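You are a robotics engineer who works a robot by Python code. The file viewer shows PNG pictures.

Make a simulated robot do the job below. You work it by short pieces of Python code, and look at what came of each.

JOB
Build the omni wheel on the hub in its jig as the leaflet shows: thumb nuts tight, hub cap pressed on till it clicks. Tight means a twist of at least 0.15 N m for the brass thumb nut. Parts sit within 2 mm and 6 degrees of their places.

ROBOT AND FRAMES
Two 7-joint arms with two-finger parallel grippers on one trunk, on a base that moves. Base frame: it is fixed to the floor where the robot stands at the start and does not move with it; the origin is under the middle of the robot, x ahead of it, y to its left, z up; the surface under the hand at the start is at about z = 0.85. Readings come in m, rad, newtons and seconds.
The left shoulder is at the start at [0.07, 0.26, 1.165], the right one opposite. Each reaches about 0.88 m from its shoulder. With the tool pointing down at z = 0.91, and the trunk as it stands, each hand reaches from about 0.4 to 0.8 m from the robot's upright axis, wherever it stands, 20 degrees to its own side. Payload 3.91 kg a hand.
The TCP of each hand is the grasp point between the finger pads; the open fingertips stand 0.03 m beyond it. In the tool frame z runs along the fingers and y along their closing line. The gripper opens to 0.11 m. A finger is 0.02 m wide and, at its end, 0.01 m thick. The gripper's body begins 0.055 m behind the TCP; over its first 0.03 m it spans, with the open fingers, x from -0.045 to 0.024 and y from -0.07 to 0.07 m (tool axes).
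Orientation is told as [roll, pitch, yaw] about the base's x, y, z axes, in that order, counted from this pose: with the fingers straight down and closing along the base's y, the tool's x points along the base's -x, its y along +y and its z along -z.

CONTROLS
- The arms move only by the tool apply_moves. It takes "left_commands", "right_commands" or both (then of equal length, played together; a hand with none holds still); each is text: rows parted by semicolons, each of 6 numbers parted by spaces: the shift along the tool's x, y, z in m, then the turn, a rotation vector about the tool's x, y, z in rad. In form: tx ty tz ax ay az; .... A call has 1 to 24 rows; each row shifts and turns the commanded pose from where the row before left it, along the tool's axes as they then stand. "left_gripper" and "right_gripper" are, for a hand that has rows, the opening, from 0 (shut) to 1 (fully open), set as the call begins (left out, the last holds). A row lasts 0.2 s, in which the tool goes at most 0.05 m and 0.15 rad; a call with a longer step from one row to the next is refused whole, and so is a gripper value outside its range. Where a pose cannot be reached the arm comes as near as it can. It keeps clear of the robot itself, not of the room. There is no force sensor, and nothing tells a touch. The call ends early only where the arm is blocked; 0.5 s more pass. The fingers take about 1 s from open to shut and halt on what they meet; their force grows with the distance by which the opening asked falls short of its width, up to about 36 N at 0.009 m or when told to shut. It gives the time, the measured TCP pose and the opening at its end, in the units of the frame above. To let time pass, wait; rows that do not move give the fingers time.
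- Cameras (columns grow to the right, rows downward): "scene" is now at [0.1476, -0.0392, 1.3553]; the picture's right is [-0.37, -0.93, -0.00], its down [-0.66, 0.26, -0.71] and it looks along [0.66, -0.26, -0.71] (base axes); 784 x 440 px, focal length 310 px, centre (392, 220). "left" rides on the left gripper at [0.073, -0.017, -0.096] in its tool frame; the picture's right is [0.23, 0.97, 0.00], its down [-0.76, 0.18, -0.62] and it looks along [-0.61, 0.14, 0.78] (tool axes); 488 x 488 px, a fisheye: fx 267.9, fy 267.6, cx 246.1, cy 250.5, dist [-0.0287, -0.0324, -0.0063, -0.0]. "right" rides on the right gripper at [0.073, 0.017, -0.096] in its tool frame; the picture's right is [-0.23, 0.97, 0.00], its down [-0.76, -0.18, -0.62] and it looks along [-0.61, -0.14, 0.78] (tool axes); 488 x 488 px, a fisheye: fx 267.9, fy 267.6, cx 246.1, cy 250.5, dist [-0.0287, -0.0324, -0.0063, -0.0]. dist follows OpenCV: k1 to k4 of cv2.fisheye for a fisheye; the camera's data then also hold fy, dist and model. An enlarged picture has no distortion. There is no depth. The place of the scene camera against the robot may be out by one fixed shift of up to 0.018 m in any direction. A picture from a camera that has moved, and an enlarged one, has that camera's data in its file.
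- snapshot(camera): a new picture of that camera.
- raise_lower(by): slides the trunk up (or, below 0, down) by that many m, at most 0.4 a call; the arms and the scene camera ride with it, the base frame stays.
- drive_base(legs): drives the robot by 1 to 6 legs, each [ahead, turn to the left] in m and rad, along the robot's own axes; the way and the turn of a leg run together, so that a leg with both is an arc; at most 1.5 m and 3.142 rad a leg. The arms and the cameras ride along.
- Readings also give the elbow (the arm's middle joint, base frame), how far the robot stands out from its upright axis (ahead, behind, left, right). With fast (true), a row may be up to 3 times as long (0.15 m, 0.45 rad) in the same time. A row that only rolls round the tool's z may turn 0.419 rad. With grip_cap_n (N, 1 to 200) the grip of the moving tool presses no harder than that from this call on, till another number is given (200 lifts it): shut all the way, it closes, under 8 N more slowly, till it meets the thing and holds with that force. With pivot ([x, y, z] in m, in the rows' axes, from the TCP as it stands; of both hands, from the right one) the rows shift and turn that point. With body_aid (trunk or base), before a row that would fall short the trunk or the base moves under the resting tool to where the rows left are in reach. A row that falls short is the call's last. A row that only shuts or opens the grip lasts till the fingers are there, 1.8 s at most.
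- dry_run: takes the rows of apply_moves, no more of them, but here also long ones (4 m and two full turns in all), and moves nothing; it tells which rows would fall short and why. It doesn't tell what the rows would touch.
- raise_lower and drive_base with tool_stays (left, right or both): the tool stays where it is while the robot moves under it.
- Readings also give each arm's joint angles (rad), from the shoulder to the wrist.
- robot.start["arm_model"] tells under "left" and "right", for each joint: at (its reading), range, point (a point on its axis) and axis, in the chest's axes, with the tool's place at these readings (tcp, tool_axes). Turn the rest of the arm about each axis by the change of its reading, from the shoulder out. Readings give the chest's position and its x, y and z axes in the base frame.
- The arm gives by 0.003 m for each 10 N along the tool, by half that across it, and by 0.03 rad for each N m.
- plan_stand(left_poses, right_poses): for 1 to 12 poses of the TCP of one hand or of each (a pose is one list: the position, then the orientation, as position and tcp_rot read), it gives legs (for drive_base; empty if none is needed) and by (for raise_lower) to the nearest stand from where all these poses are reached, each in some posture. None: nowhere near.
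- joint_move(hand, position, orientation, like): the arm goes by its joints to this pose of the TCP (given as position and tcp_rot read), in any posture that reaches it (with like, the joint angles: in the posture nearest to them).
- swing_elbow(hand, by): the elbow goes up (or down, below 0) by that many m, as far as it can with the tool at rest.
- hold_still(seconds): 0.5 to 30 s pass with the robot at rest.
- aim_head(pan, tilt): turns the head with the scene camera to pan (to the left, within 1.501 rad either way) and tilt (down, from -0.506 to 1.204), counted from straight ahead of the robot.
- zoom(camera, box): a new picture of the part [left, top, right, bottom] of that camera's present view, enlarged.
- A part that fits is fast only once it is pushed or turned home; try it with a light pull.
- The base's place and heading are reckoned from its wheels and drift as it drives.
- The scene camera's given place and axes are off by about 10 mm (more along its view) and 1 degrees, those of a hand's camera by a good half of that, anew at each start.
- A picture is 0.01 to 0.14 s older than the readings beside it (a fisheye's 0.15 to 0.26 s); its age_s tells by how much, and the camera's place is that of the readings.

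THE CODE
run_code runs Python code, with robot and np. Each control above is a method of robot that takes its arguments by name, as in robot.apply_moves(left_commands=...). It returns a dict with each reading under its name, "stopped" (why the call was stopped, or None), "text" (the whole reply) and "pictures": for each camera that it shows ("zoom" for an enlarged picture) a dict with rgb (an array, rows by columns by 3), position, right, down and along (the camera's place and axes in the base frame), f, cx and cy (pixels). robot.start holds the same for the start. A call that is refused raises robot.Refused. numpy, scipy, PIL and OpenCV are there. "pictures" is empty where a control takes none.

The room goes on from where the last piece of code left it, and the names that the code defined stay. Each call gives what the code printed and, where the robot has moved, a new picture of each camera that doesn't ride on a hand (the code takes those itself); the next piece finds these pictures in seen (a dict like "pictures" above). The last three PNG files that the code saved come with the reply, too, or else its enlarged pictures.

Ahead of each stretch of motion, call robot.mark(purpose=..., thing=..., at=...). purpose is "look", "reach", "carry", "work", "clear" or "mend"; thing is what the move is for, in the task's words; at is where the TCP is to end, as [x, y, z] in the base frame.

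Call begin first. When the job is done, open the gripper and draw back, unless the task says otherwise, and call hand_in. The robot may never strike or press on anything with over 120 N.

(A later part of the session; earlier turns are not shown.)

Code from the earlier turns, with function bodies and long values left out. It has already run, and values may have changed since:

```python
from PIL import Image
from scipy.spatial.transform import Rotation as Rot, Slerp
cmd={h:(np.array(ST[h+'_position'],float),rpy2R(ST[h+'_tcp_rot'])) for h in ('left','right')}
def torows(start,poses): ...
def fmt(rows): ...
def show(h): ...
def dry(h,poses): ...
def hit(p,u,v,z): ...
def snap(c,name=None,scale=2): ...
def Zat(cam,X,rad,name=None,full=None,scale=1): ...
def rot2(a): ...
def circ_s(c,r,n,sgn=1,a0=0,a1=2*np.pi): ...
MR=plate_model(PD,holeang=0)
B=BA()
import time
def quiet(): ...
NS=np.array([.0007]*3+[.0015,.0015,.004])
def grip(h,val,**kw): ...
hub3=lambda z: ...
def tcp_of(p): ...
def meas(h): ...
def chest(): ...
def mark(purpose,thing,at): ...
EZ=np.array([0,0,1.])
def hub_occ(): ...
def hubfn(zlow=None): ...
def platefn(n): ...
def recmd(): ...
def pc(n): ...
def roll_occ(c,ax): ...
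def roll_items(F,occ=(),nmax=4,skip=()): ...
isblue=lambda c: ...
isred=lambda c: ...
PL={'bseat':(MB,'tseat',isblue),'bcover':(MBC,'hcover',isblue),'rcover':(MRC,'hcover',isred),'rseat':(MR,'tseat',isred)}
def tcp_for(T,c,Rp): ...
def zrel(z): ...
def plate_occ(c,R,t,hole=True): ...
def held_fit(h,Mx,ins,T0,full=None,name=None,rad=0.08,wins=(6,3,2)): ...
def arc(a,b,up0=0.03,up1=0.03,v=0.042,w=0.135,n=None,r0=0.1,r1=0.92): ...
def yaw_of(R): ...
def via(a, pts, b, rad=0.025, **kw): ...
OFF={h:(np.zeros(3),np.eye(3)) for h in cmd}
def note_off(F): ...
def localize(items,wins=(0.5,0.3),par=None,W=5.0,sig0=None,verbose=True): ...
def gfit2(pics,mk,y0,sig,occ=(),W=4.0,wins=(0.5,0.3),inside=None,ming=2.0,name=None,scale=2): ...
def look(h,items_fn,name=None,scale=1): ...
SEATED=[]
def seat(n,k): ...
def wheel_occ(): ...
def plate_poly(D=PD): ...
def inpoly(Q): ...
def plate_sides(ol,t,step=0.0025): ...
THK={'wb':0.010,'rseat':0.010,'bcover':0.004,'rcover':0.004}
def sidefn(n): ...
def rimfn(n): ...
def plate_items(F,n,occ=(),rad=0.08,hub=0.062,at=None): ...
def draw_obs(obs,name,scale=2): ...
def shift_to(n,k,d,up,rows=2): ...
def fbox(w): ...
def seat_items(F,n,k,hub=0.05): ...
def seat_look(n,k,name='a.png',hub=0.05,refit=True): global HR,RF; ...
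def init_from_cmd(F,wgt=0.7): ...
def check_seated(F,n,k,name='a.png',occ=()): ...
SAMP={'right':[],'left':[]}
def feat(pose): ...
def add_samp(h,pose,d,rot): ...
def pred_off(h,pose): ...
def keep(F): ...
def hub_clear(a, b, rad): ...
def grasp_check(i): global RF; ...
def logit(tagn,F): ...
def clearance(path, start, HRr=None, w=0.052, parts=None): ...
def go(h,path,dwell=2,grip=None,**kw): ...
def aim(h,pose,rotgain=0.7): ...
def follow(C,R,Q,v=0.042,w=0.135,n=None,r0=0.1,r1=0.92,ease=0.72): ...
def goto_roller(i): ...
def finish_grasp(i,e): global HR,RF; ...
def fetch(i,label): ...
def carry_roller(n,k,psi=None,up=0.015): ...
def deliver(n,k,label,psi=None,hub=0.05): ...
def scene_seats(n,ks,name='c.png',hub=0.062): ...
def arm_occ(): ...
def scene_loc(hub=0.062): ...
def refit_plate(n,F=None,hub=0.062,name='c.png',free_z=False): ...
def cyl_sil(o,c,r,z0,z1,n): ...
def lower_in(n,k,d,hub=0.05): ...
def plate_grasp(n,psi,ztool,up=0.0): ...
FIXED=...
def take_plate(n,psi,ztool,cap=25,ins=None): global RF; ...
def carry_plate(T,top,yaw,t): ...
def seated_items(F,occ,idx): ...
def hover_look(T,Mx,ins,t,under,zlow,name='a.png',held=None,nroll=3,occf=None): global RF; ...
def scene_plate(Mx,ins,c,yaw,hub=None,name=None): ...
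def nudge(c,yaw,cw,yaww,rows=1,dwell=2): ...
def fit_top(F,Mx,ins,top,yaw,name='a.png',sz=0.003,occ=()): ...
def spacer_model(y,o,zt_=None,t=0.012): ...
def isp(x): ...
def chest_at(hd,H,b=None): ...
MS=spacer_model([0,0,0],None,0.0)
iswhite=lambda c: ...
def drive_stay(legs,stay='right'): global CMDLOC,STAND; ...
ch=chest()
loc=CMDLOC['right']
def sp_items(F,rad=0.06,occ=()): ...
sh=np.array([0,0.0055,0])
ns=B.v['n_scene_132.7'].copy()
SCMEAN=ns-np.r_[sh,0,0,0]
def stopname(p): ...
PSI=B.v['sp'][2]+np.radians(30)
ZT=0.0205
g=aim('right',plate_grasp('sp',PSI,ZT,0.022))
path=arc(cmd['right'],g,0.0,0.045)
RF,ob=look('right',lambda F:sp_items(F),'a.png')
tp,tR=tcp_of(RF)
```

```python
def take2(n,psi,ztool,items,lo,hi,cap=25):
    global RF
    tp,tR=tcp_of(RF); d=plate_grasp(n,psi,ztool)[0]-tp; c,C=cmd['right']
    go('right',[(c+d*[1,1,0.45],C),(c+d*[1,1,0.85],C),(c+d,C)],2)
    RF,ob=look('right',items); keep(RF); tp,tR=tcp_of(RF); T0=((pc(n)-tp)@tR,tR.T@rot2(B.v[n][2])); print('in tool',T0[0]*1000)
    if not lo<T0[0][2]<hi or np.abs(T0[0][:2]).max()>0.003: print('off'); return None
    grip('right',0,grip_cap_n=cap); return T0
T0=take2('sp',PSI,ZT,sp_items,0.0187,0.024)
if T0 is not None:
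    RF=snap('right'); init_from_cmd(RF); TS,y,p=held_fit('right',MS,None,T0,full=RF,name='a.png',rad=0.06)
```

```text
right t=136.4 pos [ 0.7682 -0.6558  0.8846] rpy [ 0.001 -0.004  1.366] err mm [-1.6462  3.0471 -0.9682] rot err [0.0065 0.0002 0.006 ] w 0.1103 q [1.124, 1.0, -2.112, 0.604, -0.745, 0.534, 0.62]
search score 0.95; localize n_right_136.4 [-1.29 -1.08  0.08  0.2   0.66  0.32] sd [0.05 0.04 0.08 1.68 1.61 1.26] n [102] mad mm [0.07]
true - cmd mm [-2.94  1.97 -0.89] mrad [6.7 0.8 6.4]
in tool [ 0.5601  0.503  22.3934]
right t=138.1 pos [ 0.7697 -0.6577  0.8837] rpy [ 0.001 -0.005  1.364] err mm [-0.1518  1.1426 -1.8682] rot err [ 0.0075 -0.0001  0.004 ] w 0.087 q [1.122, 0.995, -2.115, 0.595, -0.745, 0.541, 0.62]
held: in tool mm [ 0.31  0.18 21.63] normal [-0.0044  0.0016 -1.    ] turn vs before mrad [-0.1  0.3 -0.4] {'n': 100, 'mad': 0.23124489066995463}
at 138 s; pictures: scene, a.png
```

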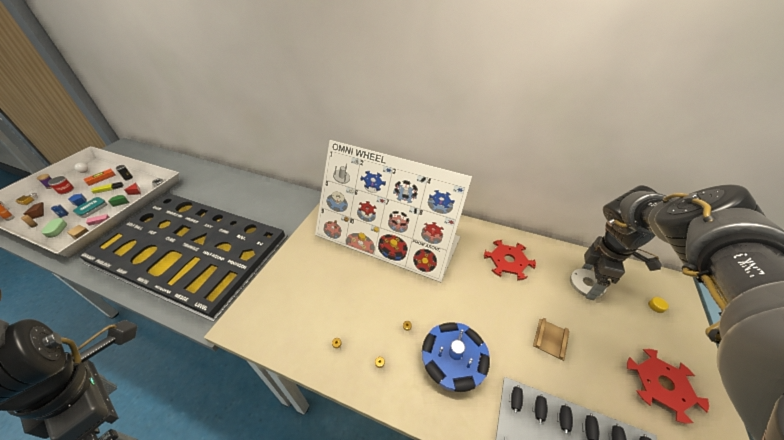

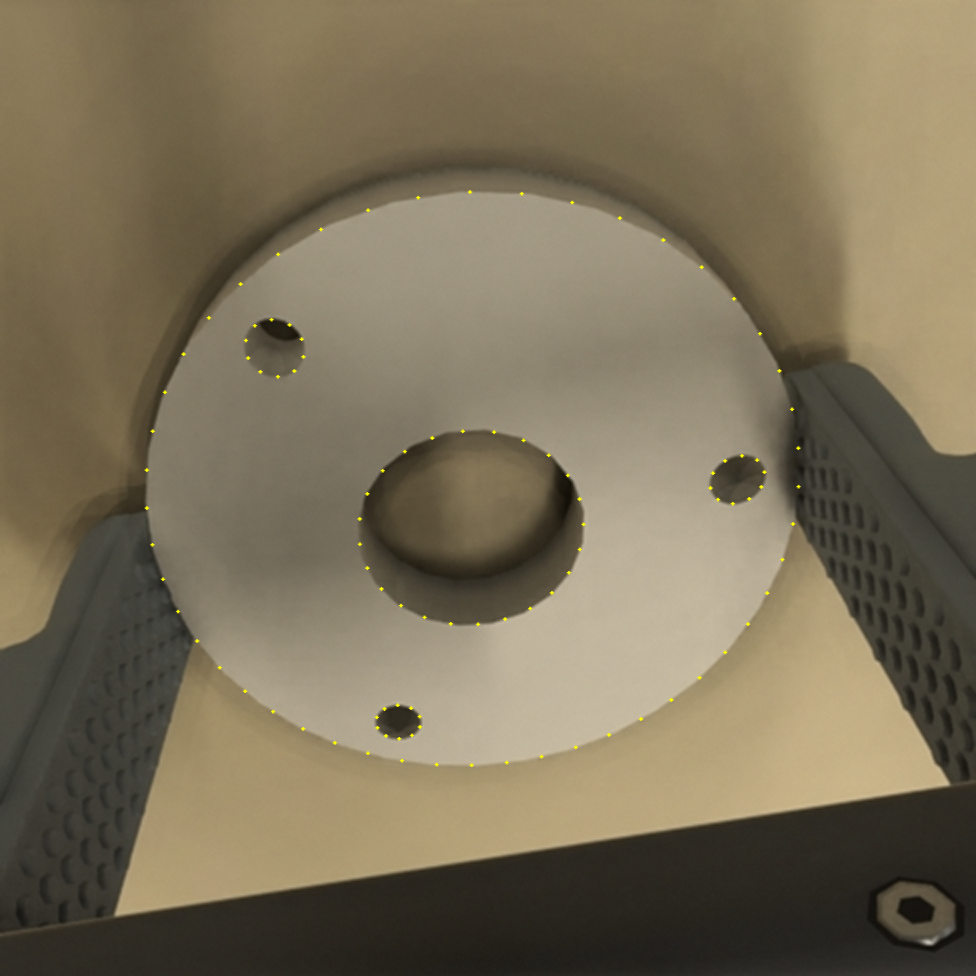

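```python
YS=B.v['hub'][2]+2*np.pi/3
path=carry_plate(TS,0.097,YS,0.012); print(len(path),[np.round(p,3) for p,R in path[-4:]],np.degrees(yaw_of(path[-1][1])))
r=robot.dry_run(right_commands=fmt(torows(cmd['right'],path))); print(r['text'])
def disc_occ(c,R,t):
    L=[]; cc=c-R[:,2]*t/2
    for k in range(12):
        Rk=R@rot2(k*np.pi/6); r0=0.0148; r1=0.0448
        L.append(('box',cc+Rk@[(r0+r1)/2,0,0],Rk,[(r1-r0)/2,0.0118,t/2+0.0003]))
    return L
if 'every row is in reach' in r['text']:
    mark('carry','white spacer',tcp_for(TS,hub3(zrel(0.0556)),rot2(YS))[0]); go('right',path,3)
    heldS=lambda h,Mx,ins,T,full: held_fit(h,Mx,ins,T,full=full,rad=0.085)
    TS,c,yaw=hover_look(TS,MS,None,0.012,'wbc',0.05,held=heldS,occf=disc_occ)
```

```text
20 [array([ 0.528, -0.3  ,  0.989]), array([ 0.521, -0.289,  0.985]), array([ 0.517, -0.284,  0.978]), array([ 0.517, -0.284,  0.97 ])] 134.38981116726967
every row is in reach
right t=142.8 pos [ 0.5152 -0.2818  0.9722] rpy [-0.001 -0.007  2.352] err mm [-2.1393  2.0616  1.7647] rot err [0.0063 0.0001 0.0035] w 0.087 q [1.484, 0.733, -2.082, 2.194, -1.121, -0.372, 1.107]
held: in tool mm [ 0.28  0.18 21.77] normal [-0.0049  0.0004 -1.    ] turn vs before mrad [-1.1  0.5  0.5] {'n': 98, 'mad': 0.226039840234077}
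search score 0.81; localize n_right_142.8 [-2.49 -0.22 -0.7  -2.27  2.3   5.77] sd [0.14 0.15 0.14 1.62 1.82 0.7 ] n [11, 122, 4, 44] mad mm [0.15, 0.09, 1.24, 0.06]
true - cmd mm [-4.63  1.85  1.06] mrad [4.1 2.4 9.2]
plate - hub mm [-1.68 -0.04 99.44] yaw - hub deg 120.18 normal [ 0.0028 -0.0002  1.    ]
at 143 s; pictures: scene, a.png
```

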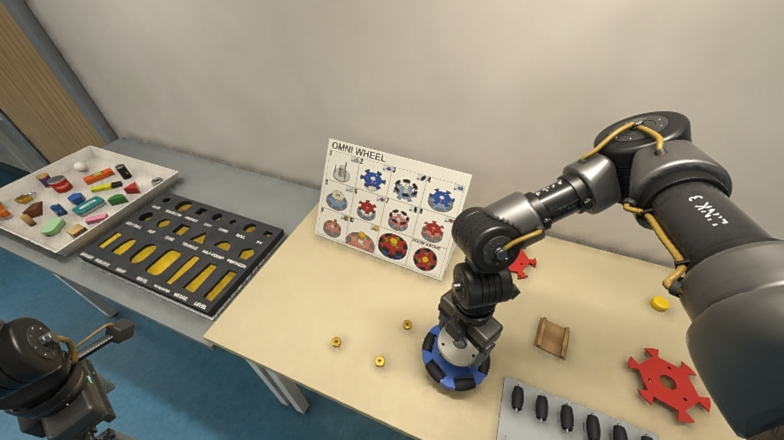

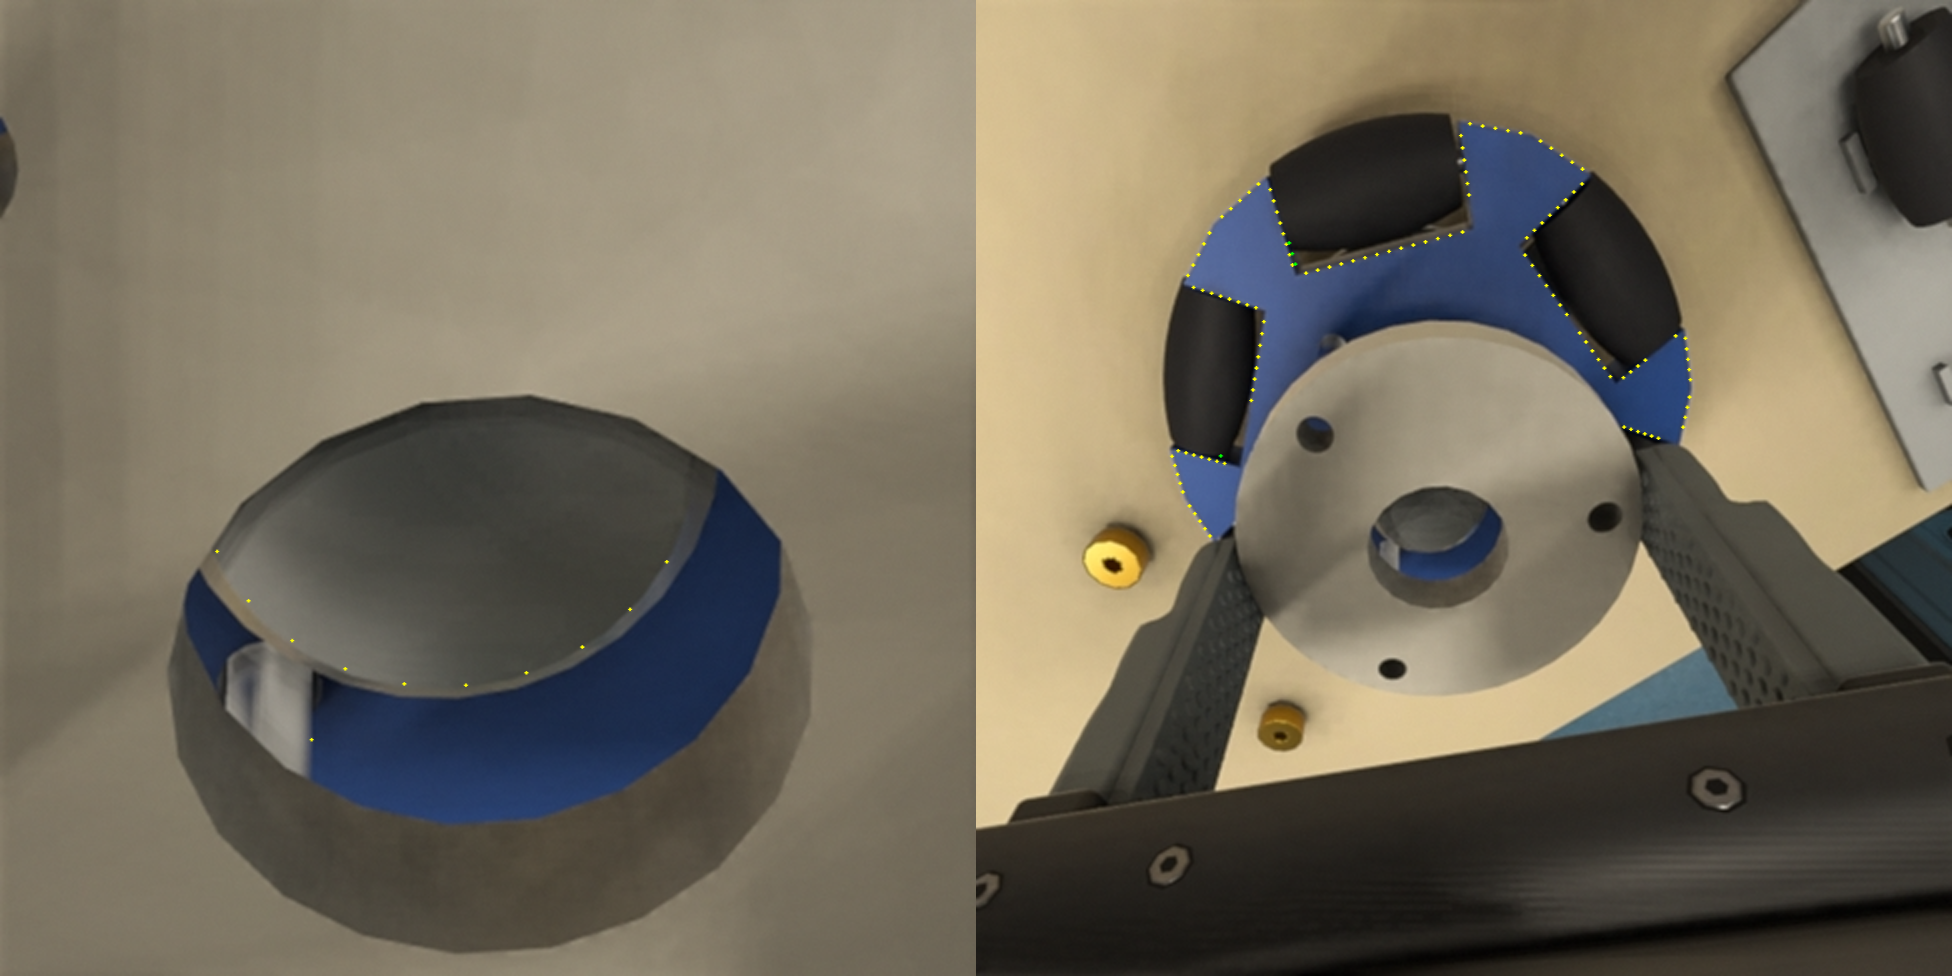

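```python
keep(RF)
nudge(c,yaw,hub3(zrel(0.0955)),YS,rows=1,dwell=2)
TS,c,yaw=hover_look(TS,MS,None,0.012,'wbc',0.05,name=None,held=heldS,occf=disc_occ); quiet()
```

```text
right t=143.5 pos [ 0.5178 -0.2819  0.9674] rpy [ 0.001 -0.007  2.354] err mm [-1.2218  1.916   0.907 ] rot err [0.0049 0.0015 0.0087] w 0.087 q [1.473, 0.733, -2.082, 2.178, -1.114, -0.375, 1.093]
held: in tool mm [ 0.26  0.19 21.8 ] normal [-0.0045  0.0004 -1.    ] turn vs before mrad [-0.  -0.4 -0.1] {'n': 100, 'mad': 0.22117424107094968}
search score 0.81; localize n_right_143.5 [-3.87  0.13  0.77 -1.16  2.03  4.23] sd [0.14 0.14 0.14 1.62 1.81 0.72] n [11, 121, 4, 46] mad mm [0.21, 0.12, 1.17, 0.1]
true - cmd mm [-5.09  2.06  1.68] mrad [ 3.8  3.5 12.9]
plate - hub mm [-0.49  0.21 96.09] yaw - hub deg 120.22 normal [ 0.0042 -0.0002  1.    ]
at 144 s; pictures: scene, q.png
```

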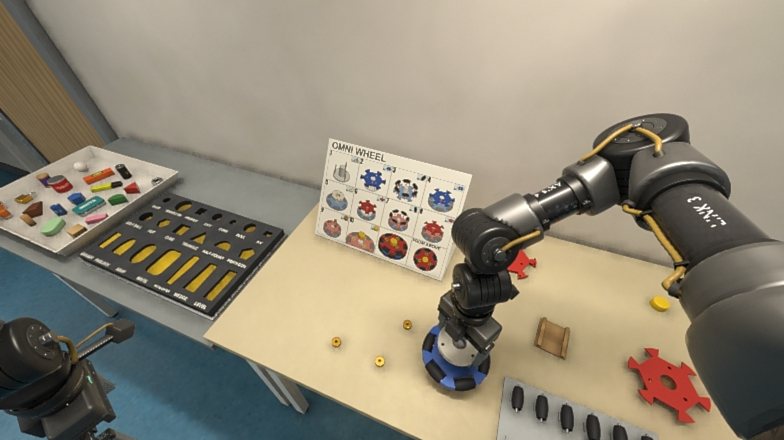

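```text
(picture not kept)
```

```python
def slide_down(T,c,yaw,yaww,Mx,ins,t,under,zlow,mid,end,held=None,occf=None,lat=None):
    p,C=cmd['right']; d=hub3(zrel(mid))-c; Q=rot2(yaww-yaw)@C
    if lat is not None: d[:2]+=lat
    go('right',[(p+d*[1,1,s],Q) for s in(0.15,0.4,0.7,1.0)],1)
    T2,c2,yaw2=hover_look(T,Mx,ins,t,under,zlow,name=None,held=held,occf=occf)
    slip=np.linalg.norm(T2[0]-T[0]); lag=c2[2]-zrel(mid); print('slip %.1f lag %.1f'%(slip*1000,lag*1000))
    if slip>0.001 or lag>0.003: print('NOT FREE'); return T2,c2,yaw2,False
    p,C=cmd['right']; d=np.r_[(hub3(0)-c2)[:2],zrel(end)-c2[2]]; n=max(3,int(np.ceil(abs(d[2])/0.008))+1)
    go('right',[(p+d*[1,1,s],C) for s in np.sin(np.linspace(0,np.pi/2,n+1)[1:])*0.5+np.linspace(0,1,n+1)[1:]*0.5],2)
    T3,c3,yaw3=hover_look(T2,Mx,ins,t,under,zlow,name='a.png',held=held,occf=occf)
    return T3,c3,yaw3,True
TS,c,yaw,ok=slide_down(TS,c,yaw,YS,MS,None,0.012,'wbc',0.062,0.085,0.0556,held=heldS,occf=disc_occ)
```

```text
right t=144.7 pos [ 0.517  -0.2839  0.9565] rpy [ 0.001 -0.007  2.354] err mm [-2.5212  0.1312  1.094 ] rot err [0.0049 0.0015 0.0125] w 0.087 q [1.443, 0.733, -2.084, 2.149, -1.093, -0.391, 1.059]
held: in tool mm [ 0.31  0.2  21.7 ] normal [-0.0051 -0.0005 -1.    ] turn vs before mrad [-0.9  0.6 -0.5] {'n': 99, 'mad': 0.15795015476176594}
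search score 0.74; localize n_right_144.7 [-2.15  1.36  1.99 -0.9   1.73  4.74] sd [0.12 0.11 0.13 1.51 1.77 0.69] n [16, 112, 4, 45] mad mm [0.15, 0.09, 1.05, 0.07]
true - cmd mm [-4.67  1.49  3.08] mrad [ 4.1  3.2 17.2]
plate - hub mm [ 0.45 -0.6  86.5 ] yaw - hub deg 120.28 normal [0.0041 0.0007 1.    ]
slip 0.1 lag 1.5
right t=146.2 pos [ 0.5167 -0.2809  0.928 ] rpy [ 0.001 -0.007  2.354] err mm [-2.3641  2.5317  3.4927] rot err [0.0049 0.0015 0.0125] w 0.087 q [1.374, 0.721, -2.086, 2.077, -1.049, -0.426, 0.997]
held: in tool mm [ 0.34  0.27 21.51] normal [-0.001  0.002 -1.   ] turn vs before mrad [ 2.5 -4.1 -0.4] {'n': 86, 'mad': 0.3037785316990117}
search score 0.72; localize n_right_146.2 [-2.63 -1.36 -0.43 -1.17  0.74  4.73] sd [0.05 0.05 0.09 1.   1.26 0.61] n [58, 126, 14, 46] mad mm [0.09, 0.09, 0.51, 0.09]
true - cmd mm [-5.    1.18  3.06] mrad [ 3.8  2.2 17.2]
plate - hub mm [-0.33 -0.39 55.77] yaw - hub deg 120.30 normal [ 0.0043 -0.0037  1.    ]
at 146 s; pictures: scene, a.png
```

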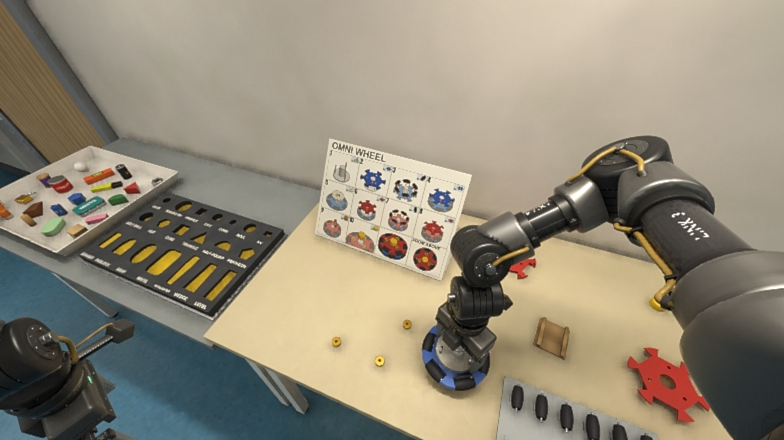

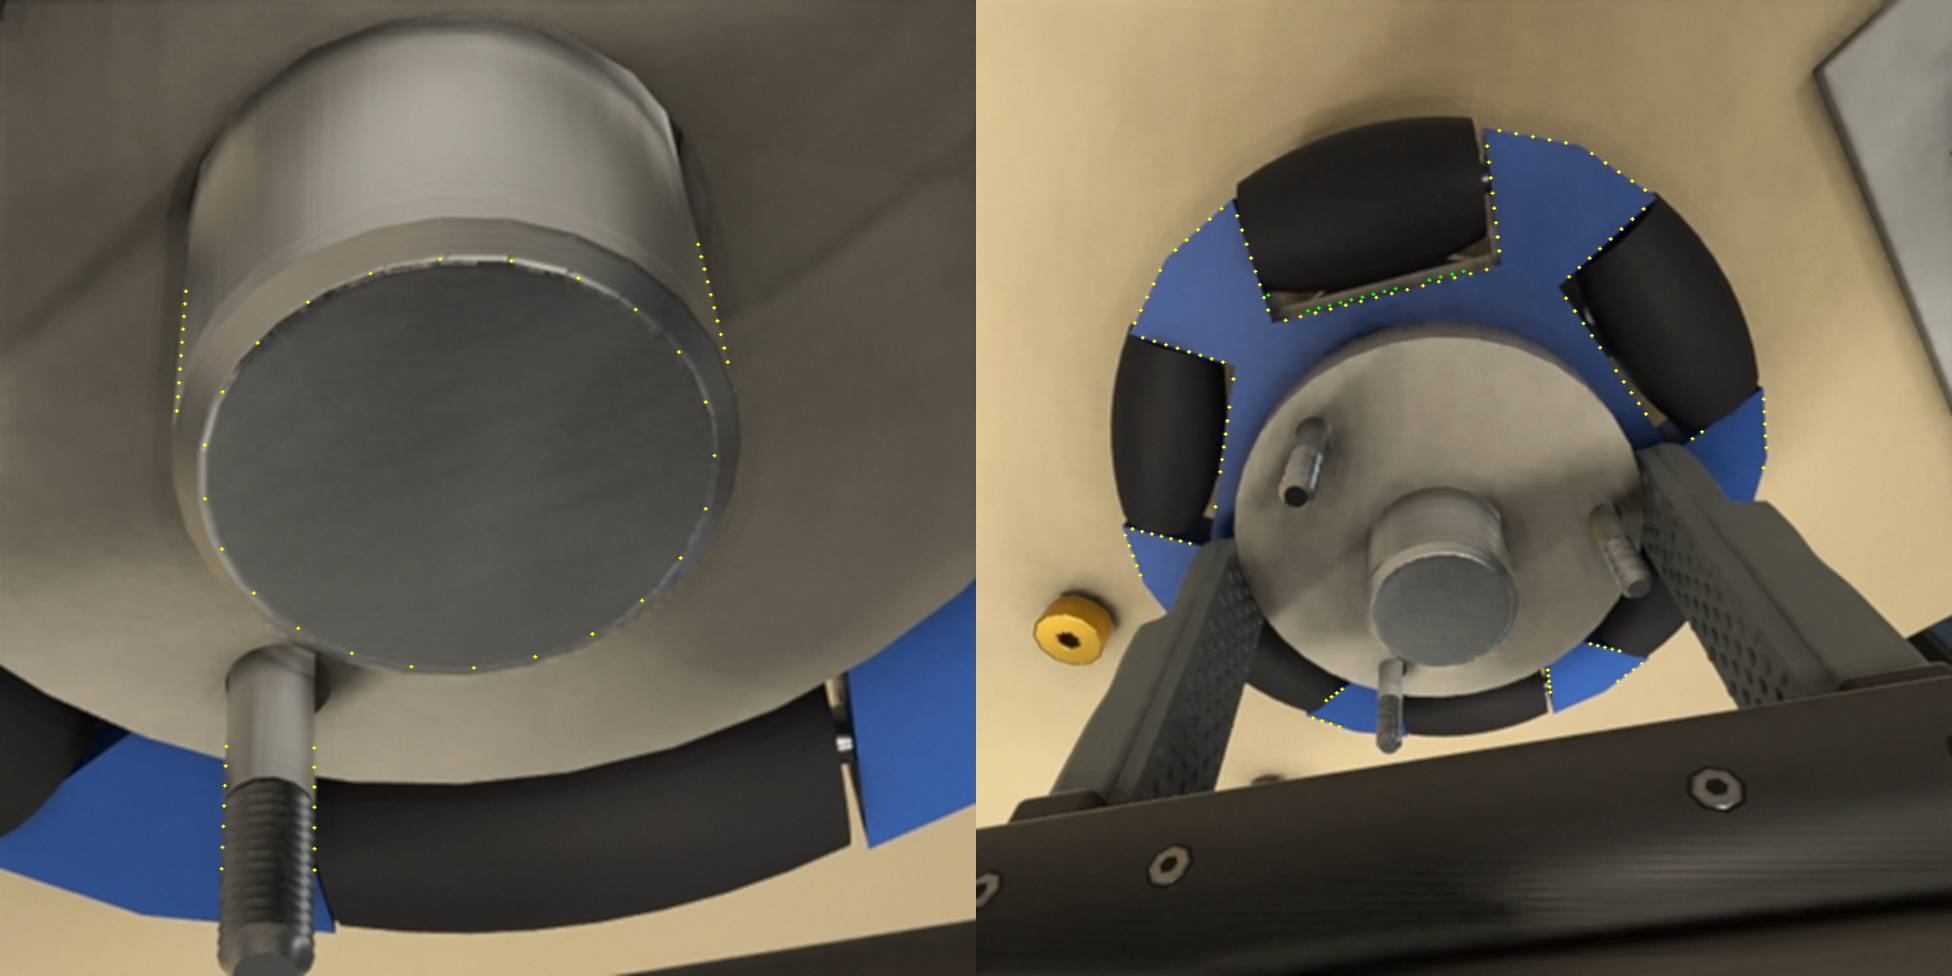

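```python
keep(RF)
mark('clear','white spacer',cmd['right'][0]+[0,0,0.055]); grip('right',1.0)
F=snap('right'); init_from_cmd(F); T2,y,p=held_fit('right',MS,None,TS,full=F,rad=0.06)
PSI=B.v['rseat'][2]+np.radians(90); ZT=0.022
c=cmd['right'][0]
sv=list(SAMP['right']); g=aim('right',plate_grasp('rseat',PSI,ZT,0.022))
path=via(cmd['right'],[np.r_[c[:2],0.988],np.r_[g[0][:2],0.965]],g,rad=0.02,r0=0.2,r1=0.85)
print(len(path),clearance(path[1:],path[0],None,0.11))
r=robot.dry_run(right_commands=fmt(torows(cmd['right'],path+[(g[0]-[0,0,0.022],g[1])]))); print(r['text'])
if 'every row is in reach' in r['text']:
    mark('reach','red seat plate',plate_grasp('rseat',PSI,ZT)[0]); go('right',path,2)
    tab_items=lambda n: (lambda F:[(Zat('right',pc(n),0.08,full=F),platefn(n),PL[n][2],[])])
    RF,ob=look('right',tab_items('rseat'),'a.png'); keep(RF)
    tp,tR=tcp_of(RF); print('plate in tool',(pc('rseat')-tp)@tR*1000, 'yaw',np.degrees(yaw_of(tR)-PSI))
```

```text
right t=147.1 pos [ 0.5166 -0.2819  0.9242] rpy [ 0.001 -0.005  2.347] err mm [-2.467   1.532  -0.3073] rot err [0.0035 0.0001 0.0055] w 0.1099 q [1.368, 0.712, -2.105, 2.063, -1.025, -0.433, 0.995]
held: in tool mm [ 0.55  0.82 17.98] normal [-0.0045  0.0055 -1.    ] turn vs before mrad [3.6 3.5 0.1] {'n': 76, 'mad': 0.36379057528035197}
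17 (np.float64(9.3), 0, 16)
every row is in reach
right t=151.0 pos [ 0.8308 -0.4543  0.9067] rpy [ 0.    -0.001  1.428] err mm [-1.2961  2.8388  1.51  ] rot err [0.0047 0.0004 0.0116] w 0.1099 q [1.278, 0.667, -2.135, 0.541, -0.927, 0.468, 0.747]
search score 0.92; localize n_right_151.0 [-2.78  0.17 -0.8  -1.13  0.15 -1.69] sd [0.09 0.08 0.07 1.47 1.56 0.78] n [303] mad mm [0.06]
true - cmd mm [-4.08  3.02  0.71] mrad [3.6 0.6 9.9]
plate in tool [ 1.1529 -0.7826 45.6252] yaw 0.23133440446629774
at 151 s; pictures: scene, a.png
```

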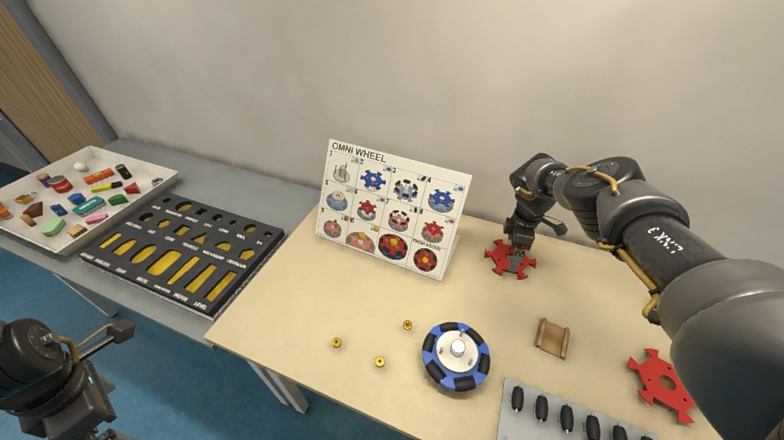

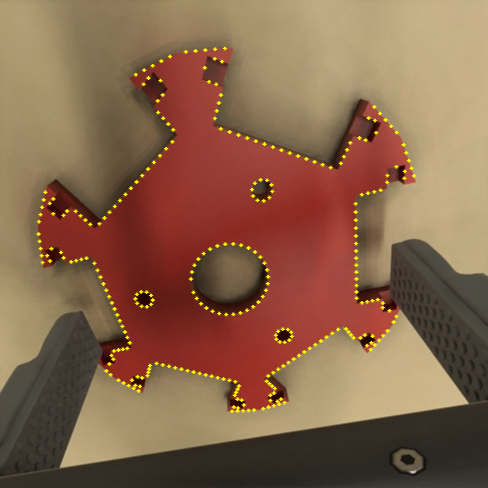

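```python
SAMP['right'][-2][1][2]=0.0; SAMP['right'][-2][1][5]=0.011
FIXED.remove('rseat')
F=scene_loc(0.062)
p=Zat('scene',hub3(zrel(0.056)),0.06,full=F)
def mk(y,o):
    R=Rot.from_rotvec([y[4],y[5],0]).as_matrix()@rot2(y[3]); return MS[0][:48]@R.T+y[:3],MS[1][:48]@R.T
y,q=gfit2([p],mk,np.r_[hub3(zrel(0.0556)),YS,0,0],[.0004,.0004,.003,.01,.03,.03],occ=hub_occ(),name='b.png',scale=1); print('spacer top - hub',np.round((y[:3]-hub3(zrel(0)))*1000,2),y[4:],q)
T0=take2('rseat',PSI,ZT,tab_items('rseat'),0.0207,0.0245)
if T0 is not None:
    RF=snap('right'); init_from_cmd(RF); TR,y,p=held_fit('right',MR,isred,T0,full=RF,name='a.png')
```

```text
search score 0.77; localize n_scene_151.0 [ 0.58 -5.15  0.62 -0.54  1.4   0.63] sd [0.75 0.4  0.37 0.62 0.99 0.24] n [220, 126, 49, 49] mad mm [0.06, 0.13, 0.22, 0.08]
spacer top - hub [-0.13 -0.11 55.7 ] [-0.0014 -0.002 ] {'score': 1.04, 'n': [47], 'mad': 0.047, 'sd': [0.18, 0.07, 0.41, 10.0, 2.51, 2.4]}
right t=152.0 pos [ 0.8308 -0.4541  0.8809] rpy [ 0.    -0.001  1.428] err mm [-1.8998  4.3006 -0.665 ] rot err [0.0047 0.0004 0.0116] w 0.1099 q [1.197, 0.581, -2.232, 0.365, -0.843, 0.609, 0.78]
search score 0.93; localize n_right_152.0 [-2.11 -0.21  0.41 -0.59  0.61 -1.37] sd [0.05 0.05 0.06 1.49 1.34 0.78] n [271] mad mm [0.07]
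true - cmd mm [-4.01  4.1  -0.26] mrad [ 4.1  1.  10.2]
in tool [ 1.0886 -0.1032 21.0317]
right t=153.3 pos [ 0.8307 -0.4541  0.8808] rpy [ 0.    -0.001  1.429] err mm [-1.9998  4.3009 -0.765 ] rot err [0.0047 0.0004 0.0126] w 0.0985 q [1.197, 0.579, -2.234, 0.363, -0.843, 0.613, 0.78]
held: in tool mm [ 0.33  0.15 20.53] normal [ 0.0003 -0.0005 -1.    ] turn vs before mrad [-1.1 -0.7 -0.8] {'n': 261, 'mad': 0.16816858420566927}
at 153 s; pictures: scene, b.png, a.png
```

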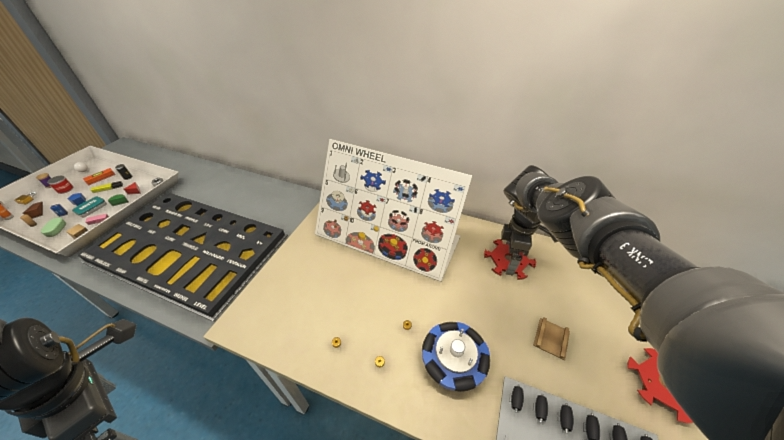

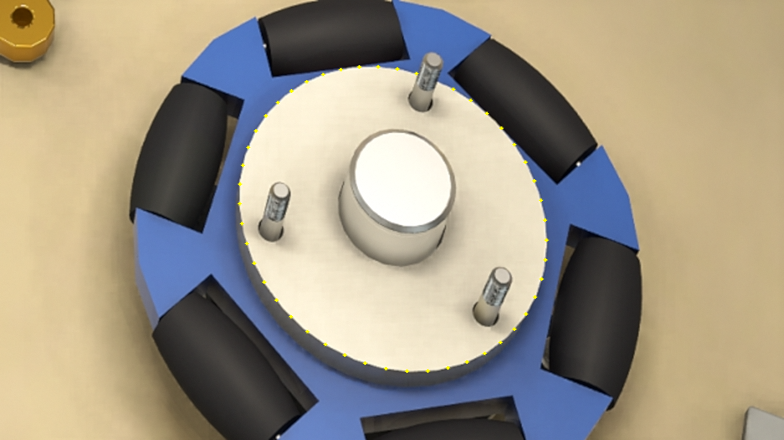

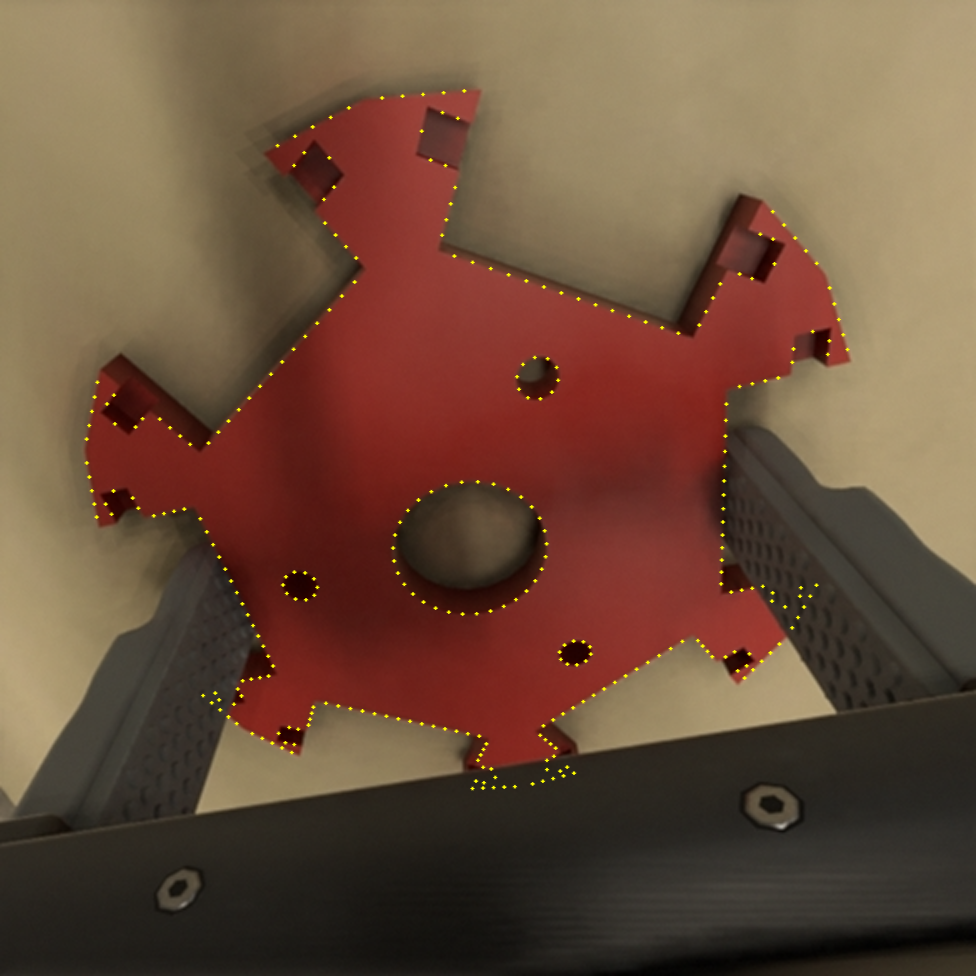

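```python
L1=hit(F,443,280,zrel(0)); L2=hit(F,460,236,zrel(0)); print('leaflet foot',L1,L2)
YR=B.v['hub'][2]
path=carry_plate(TR,0.0965,YR,0.010)
P=np.array([p for p,R in path]); dmin=min(np.linalg.norm(P[:,:2]-L[:2],axis=1).min() for L in(L1,L2,(L1+L2)/2)); print(len(path),'nearest to the leaflet',dmin)
r=robot.dry_run(right_commands=fmt(torows(cmd['right'],path))); print(r['text'])
def sp_occ(): return disc_occ(hub3(zrel(0.0556)),np.eye(3),0.012)
_wheel_occ0=wheel_occ
def wheel_occ(): return hub_occ()+sum([roll_occ(c,ax) for c,ax in SEATED],[])+EXTRA
EXTRA=[('cyl',hub3(zrel(0.0496)),EZ,0.0445,0.0058)]
if 'every row is in reach' in r['text'] and dmin>0.11:
    mark('carry','red seat plate',tcp_for(TR,hub3(zrel(0.0656)),rot2(YR))[0]); go('right',path,3)
    TR,c,yaw=hover_look(TR,MR,isred,0.010,'wbc',0.062)
```

```text
leaflet foot [ 0.7326 -0.2593  0.8503] [ 0.9065 -0.3134  0.8503]
16 nearest to the leaflet 0.12549033392518028
every row is in reach
right t=157.2 pos [ 0.5164 -0.2829  0.9657] rpy [0.001 0.001 1.313] err mm [-2.6127  0.8413 -1.2819] rot err [0.0023 0.003  0.0098] w 0.0985 q [1.382, 0.756, -1.962, 2.161, -1.201, -0.396, 2.117]
held: in tool mm [ 0.28  0.09 20.7 ] normal [-0.0002 -0.0015 -1.    ] turn vs before mrad [-0.9  0.6  0.6] {'n': 272, 'mad': 0.1783219124665952}
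search score 0.80; localize n_right_157.2 [-2.   -0.03  0.08 -0.3   0.19  2.9 ] sd [0.12 0.2  0.16 2.73 1.89 0.89] n [12, 48, 0] mad mm [0.1, 0.06, None]
true - cmd mm [-4.61  0.82 -1.2 ] mrad [ 2.   3.1 12.7]
plate - hub mm [-0.1  -0.96 94.79] yaw - hub deg 0.30 normal [0.0029 0.0009 1.    ]
at 157 s; pictures: scene, a.png
```

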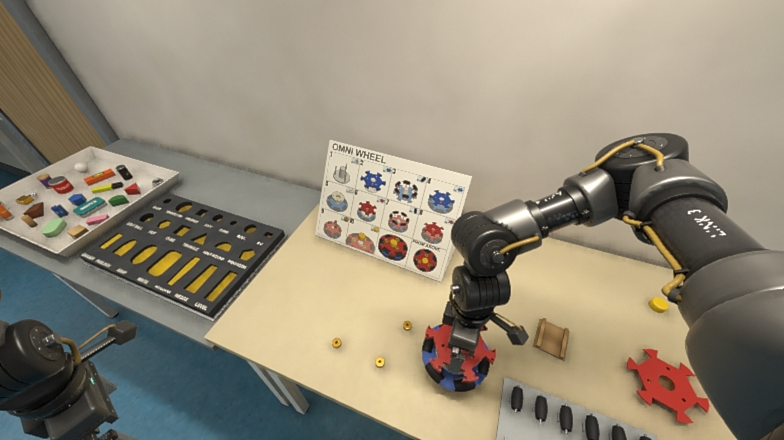

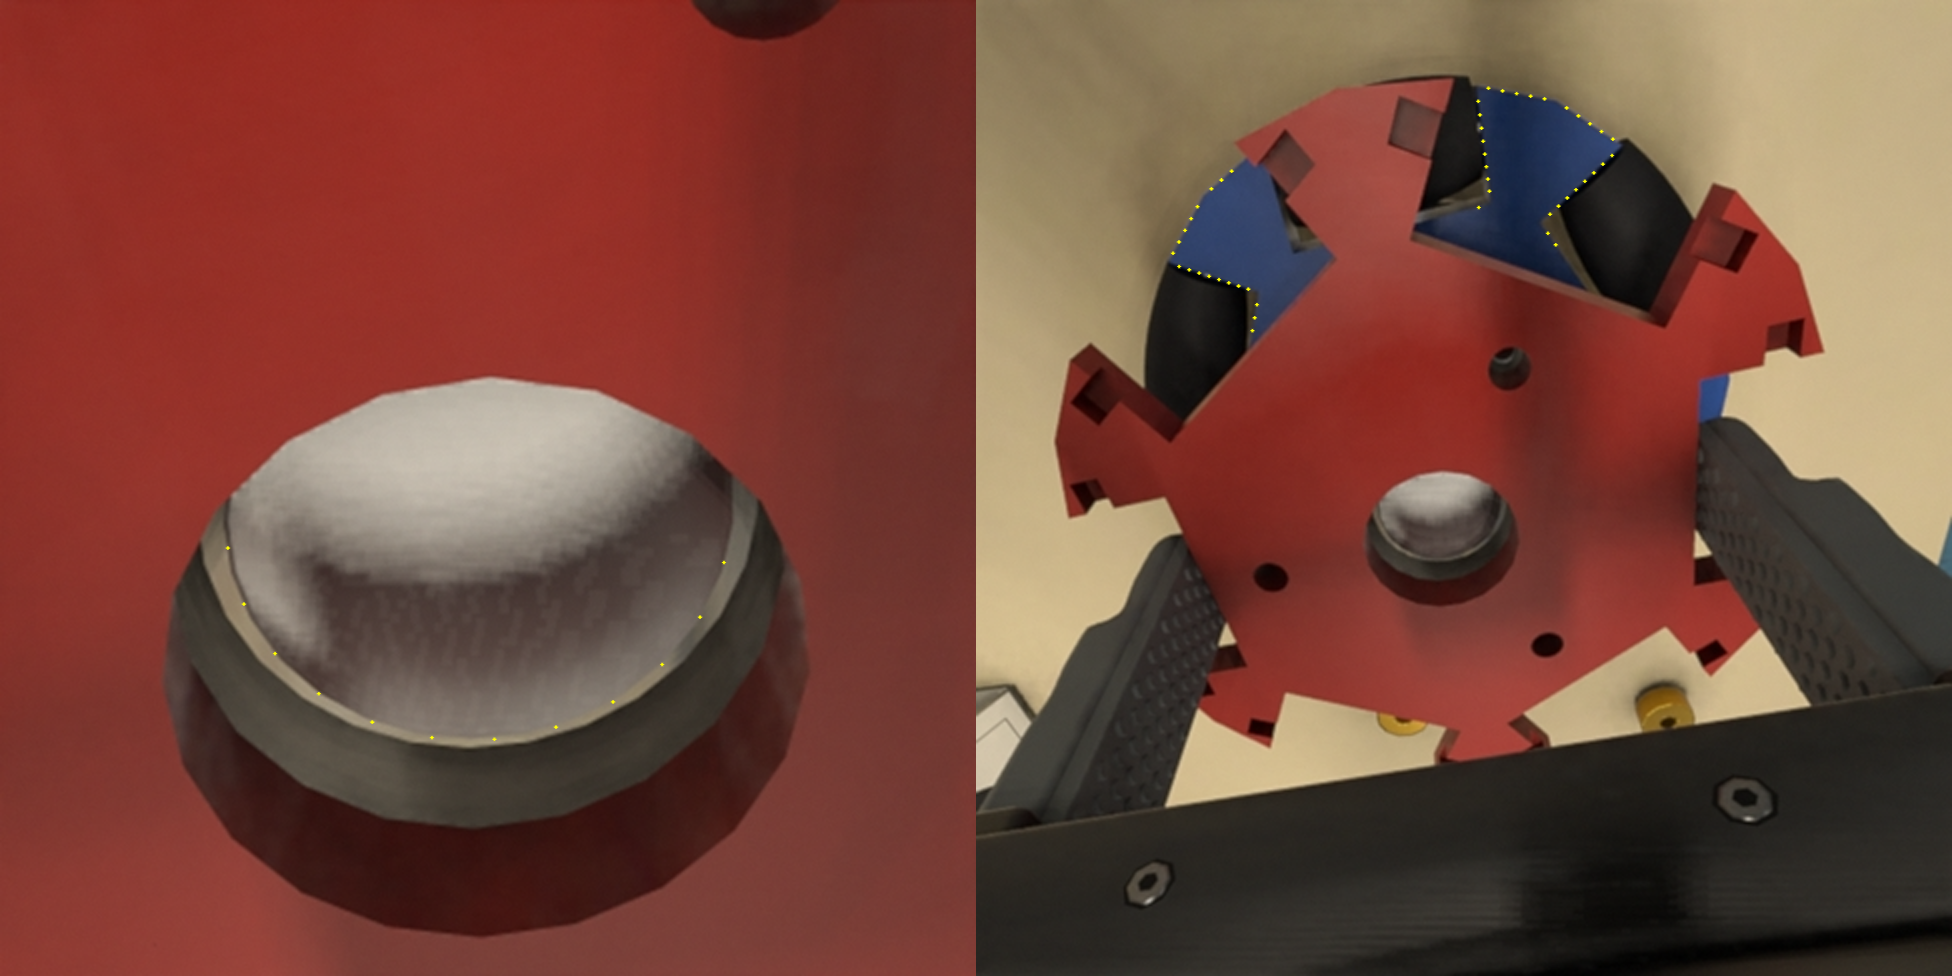

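```python
keep(RF)
TR,c,yaw,ok=slide_down(TR,c,yaw,YR,MR,isred,0.010,'wbc',0.07,0.083,0.0662)
```

```text
right t=158.4 pos [ 0.5178 -0.2833  0.9563] rpy [0.002 0.001 1.303] err mm [-1.313  -0.5239  1.1094] rot err [0.0026 0.0039 0.005 ] w 0.0985 q [1.356, 0.75, -1.963, 2.133, -1.183, -0.412, 2.1]
held: in tool mm [ 0.3   0.08 20.7 ] normal [ 0.0002 -0.0019 -1.    ] turn vs before mrad [-0.4 -0.5 -0. ] {'n': 273, 'mad': 0.20556576956932818}
search score 0.80; localize n_right_158.4 [-3.16  1.8   0.95  2.36  1.06  7.2 ] sd [0.1  0.16 0.13 2.54 1.74 0.85] n [14, 55, 0] mad mm [0.07, 0.07, None]
true - cmd mm [-4.47  1.29  2.06] mrad [ 4.9  5.  12.2]
plate - hub mm [ 0.11  0.5  86.26] yaw - hub deg -0.03 normal [ 0.005  -0.0026  1.    ]
slip 0.0 lag 3.3
NOT FREE
at 158 s; pictures: scene, 709_zoom.png, 710_zoom.png
```

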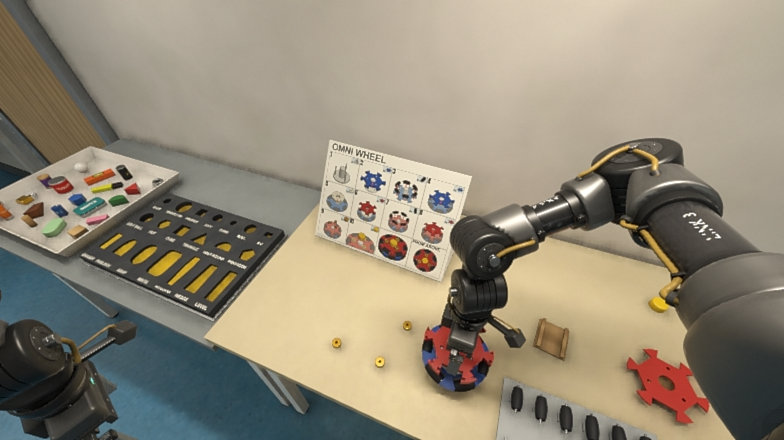

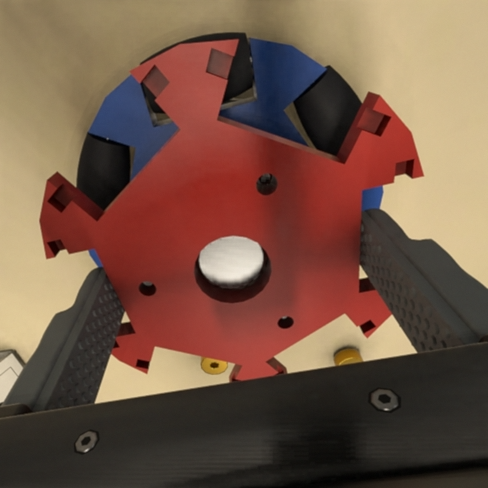

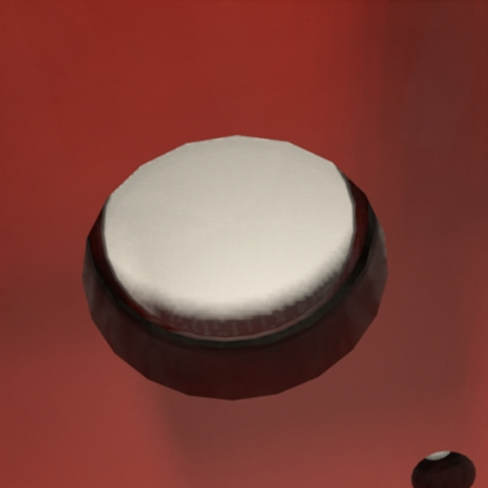

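```python
time.sleep(0.5)
TR,c,yaw=hover_look(TR,MR,isred,0.010,'wbc',0.07,name=None)
p_,C=cmd['right']; d=np.r_[(hub3(0)-c)[:2],-0.006]
go('right',[(p_+d*[1,1,0.4],C),(p_+d,C)],2)
TR,c,yaw=hover_look(TR,MR,isred,0.010,'wbc',0.07,name=None); quiet()
```

```text
held: in tool mm [ 0.3   0.08 20.7 ] normal [ 0.0002 -0.0019 -1.    ] turn vs before mrad [-0.1  0.1  0. ] {'n': 272, 'mad': 0.20572384874884586}
search score 0.84; localize n_right_158.4 [-3.13  1.81  0.91  2.2   1.45  7.07] sd [0.1  0.16 0.13 2.55 1.75 0.85] n [14, 54, 0] mad mm [0.06, 0.08, None]
true - cmd mm [-4.44  1.3   2.02] mrad [ 4.8  5.3 12.1]
plate - hub mm [ 0.13  0.51 86.22] yaw - hub deg -0.04 normal [ 0.0055 -0.0024  1.    ]
right t=159.2 pos [ 0.5179 -0.2809  0.9484] rpy [0.002 0.002 1.303] err mm [-1.0723  2.3855 -0.7906] rot err [0.0016 0.0042 0.005 ] w 0.0985 q [1.339, 0.749, -1.963, 2.114, -1.171, -0.421, 2.082]
held: in tool mm [ 0.3   0.09 20.67] normal [-0.0003 -0.0017 -1.    ] turn vs before mrad [0.2 0.5 0.1] {'n': 266, 'mad': 0.22585112350505726}
search score 0.82; localize n_right_159.2 [-2.76 -1.32  0.74  6.04  1.03  7.39] sd [0.07 0.09 0.08 1.65 1.68 0.89] n [31, 43, 0] mad mm [0.09, 0.08, None]
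true - cmd mm [-3.84  1.08 -0.05] mrad [ 7.7  5.2 12.4]
plate - hub mm [ 0.6  -0.16 78.19] yaw - hub deg -0.02 normal [ 0.0052 -0.0047  1.    ]
at 159 s; pictures: scene, q.png
```

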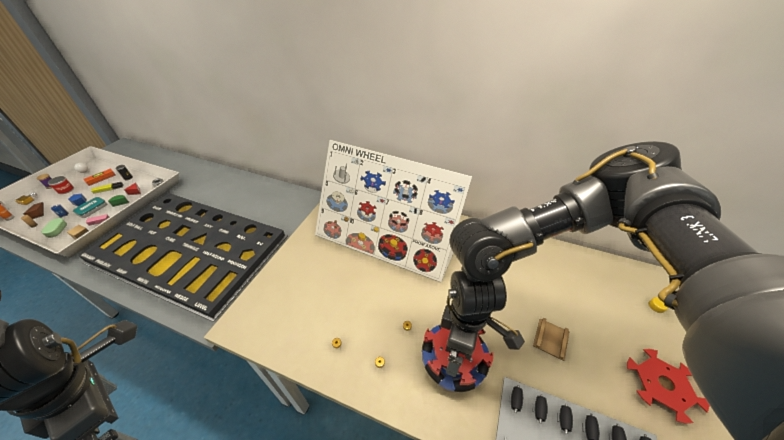

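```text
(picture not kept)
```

```python
p_,C=cmd['right']; d=hub3(zrel(0.0656))-c
go('right',[(p_+d*[1,1,s],C) for s in(0.45,0.8,1.0)],2)
TR,c,yaw=hover_look(TR,MR,isred,0.010,'wbc',0.07,name=None)
if c[2]-zrel(0.0656)<0.002:
    mark('clear','red seat plate',cmd['right'][0]+[0,0,0.045]); grip('right',1.0)
    B.add('wr',[c[0],c[1],yaw],[.001,.001,.02]); B.add('hr',[0.0656],[.001]); PL['wr']=(MR,'hr',isred); THK['wr']=0.010
    RF=snap('right'); init_from_cmd(RF); po=plate_occ(pc('wr'),rot2(yaw),0.01)
    pz=Zat('right',pc('wr'),0.08,full=RF)
    localize([(Zat('right',hub3(zrel(0.076)),0.045,full=RF),hubfn(0.069),None,hub_occ()),(pz,rimfn('wbc'),isblue,po+wheel_occ())]); note_off(RF)
    y=fit_top(RF,MR,isred,0.0656,yaw,'a.png')
```

```text
right t=160.4 pos [ 0.5159 -0.2822  0.9377] rpy [0.002 0.001 1.303] err mm [-2.4808  0.9292  1.0947] rot err [0.0026 0.0039 0.005 ] w 0.0985 q [1.311, 0.745, -1.967, 2.091, -1.15, -0.442, 2.056]
held: in tool mm [ 0.3   0.09 20.67] normal [ 0.0002 -0.0018 -1.    ] turn vs before mrad [-0.1 -0.5 -0.2] {'n': 232, 'mad': 0.25271520454527074}
search score 0.74; localize n_right_160.4 [-2.13 -0.35 -0.77  2.15 -1.8   8.82] sd [0.05 0.07 0.09 1.44 1.55 0.8 ] n [69, 55, 7] mad mm [0.07, 0.08, 0.77]
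true - cmd mm [-4.62  0.58  0.32] mrad [ 4.7  2.1 13.8]
plate - hub mm [-0.72 -0.56 65.98] yaw - hub deg 0.07 normal [ 0.0021 -0.0023  1.    ]
right t=160.9 pos [ 0.516  -0.2822  0.9374] rpy [0.002 0.001 1.303] err mm [-2.3808  0.9289  0.7947] rot err [0.0026 0.0039 0.005 ] w 0.11 q [1.311, 0.745, -1.967, 2.091, -1.15, -0.443, 2.056]
search score 0.86; localize n_right_160.9 [-2.06 -0.14 -0.69 -1.56 -1.29  7.22] sd [0.03 0.05 0.08 1.16 1.27 0.62] n [115, 53] mad mm [0.11, 0.07]
true - cmd mm [-4.44  0.79  0.1 ] mrad [ 1.   2.6 12.2]
top - hub mm [-0.69 -0.37 65.81] yaw - hub deg -0.02 tilt mrad [-1.2  0.9] {'score': 0.96, 'n': [199], 'mad': 0.052, 'sd': [0.04, 0.03, 0.06, 0.75, 1.61, 1.37]}
at 161 s; pictures: scene, a.png
```

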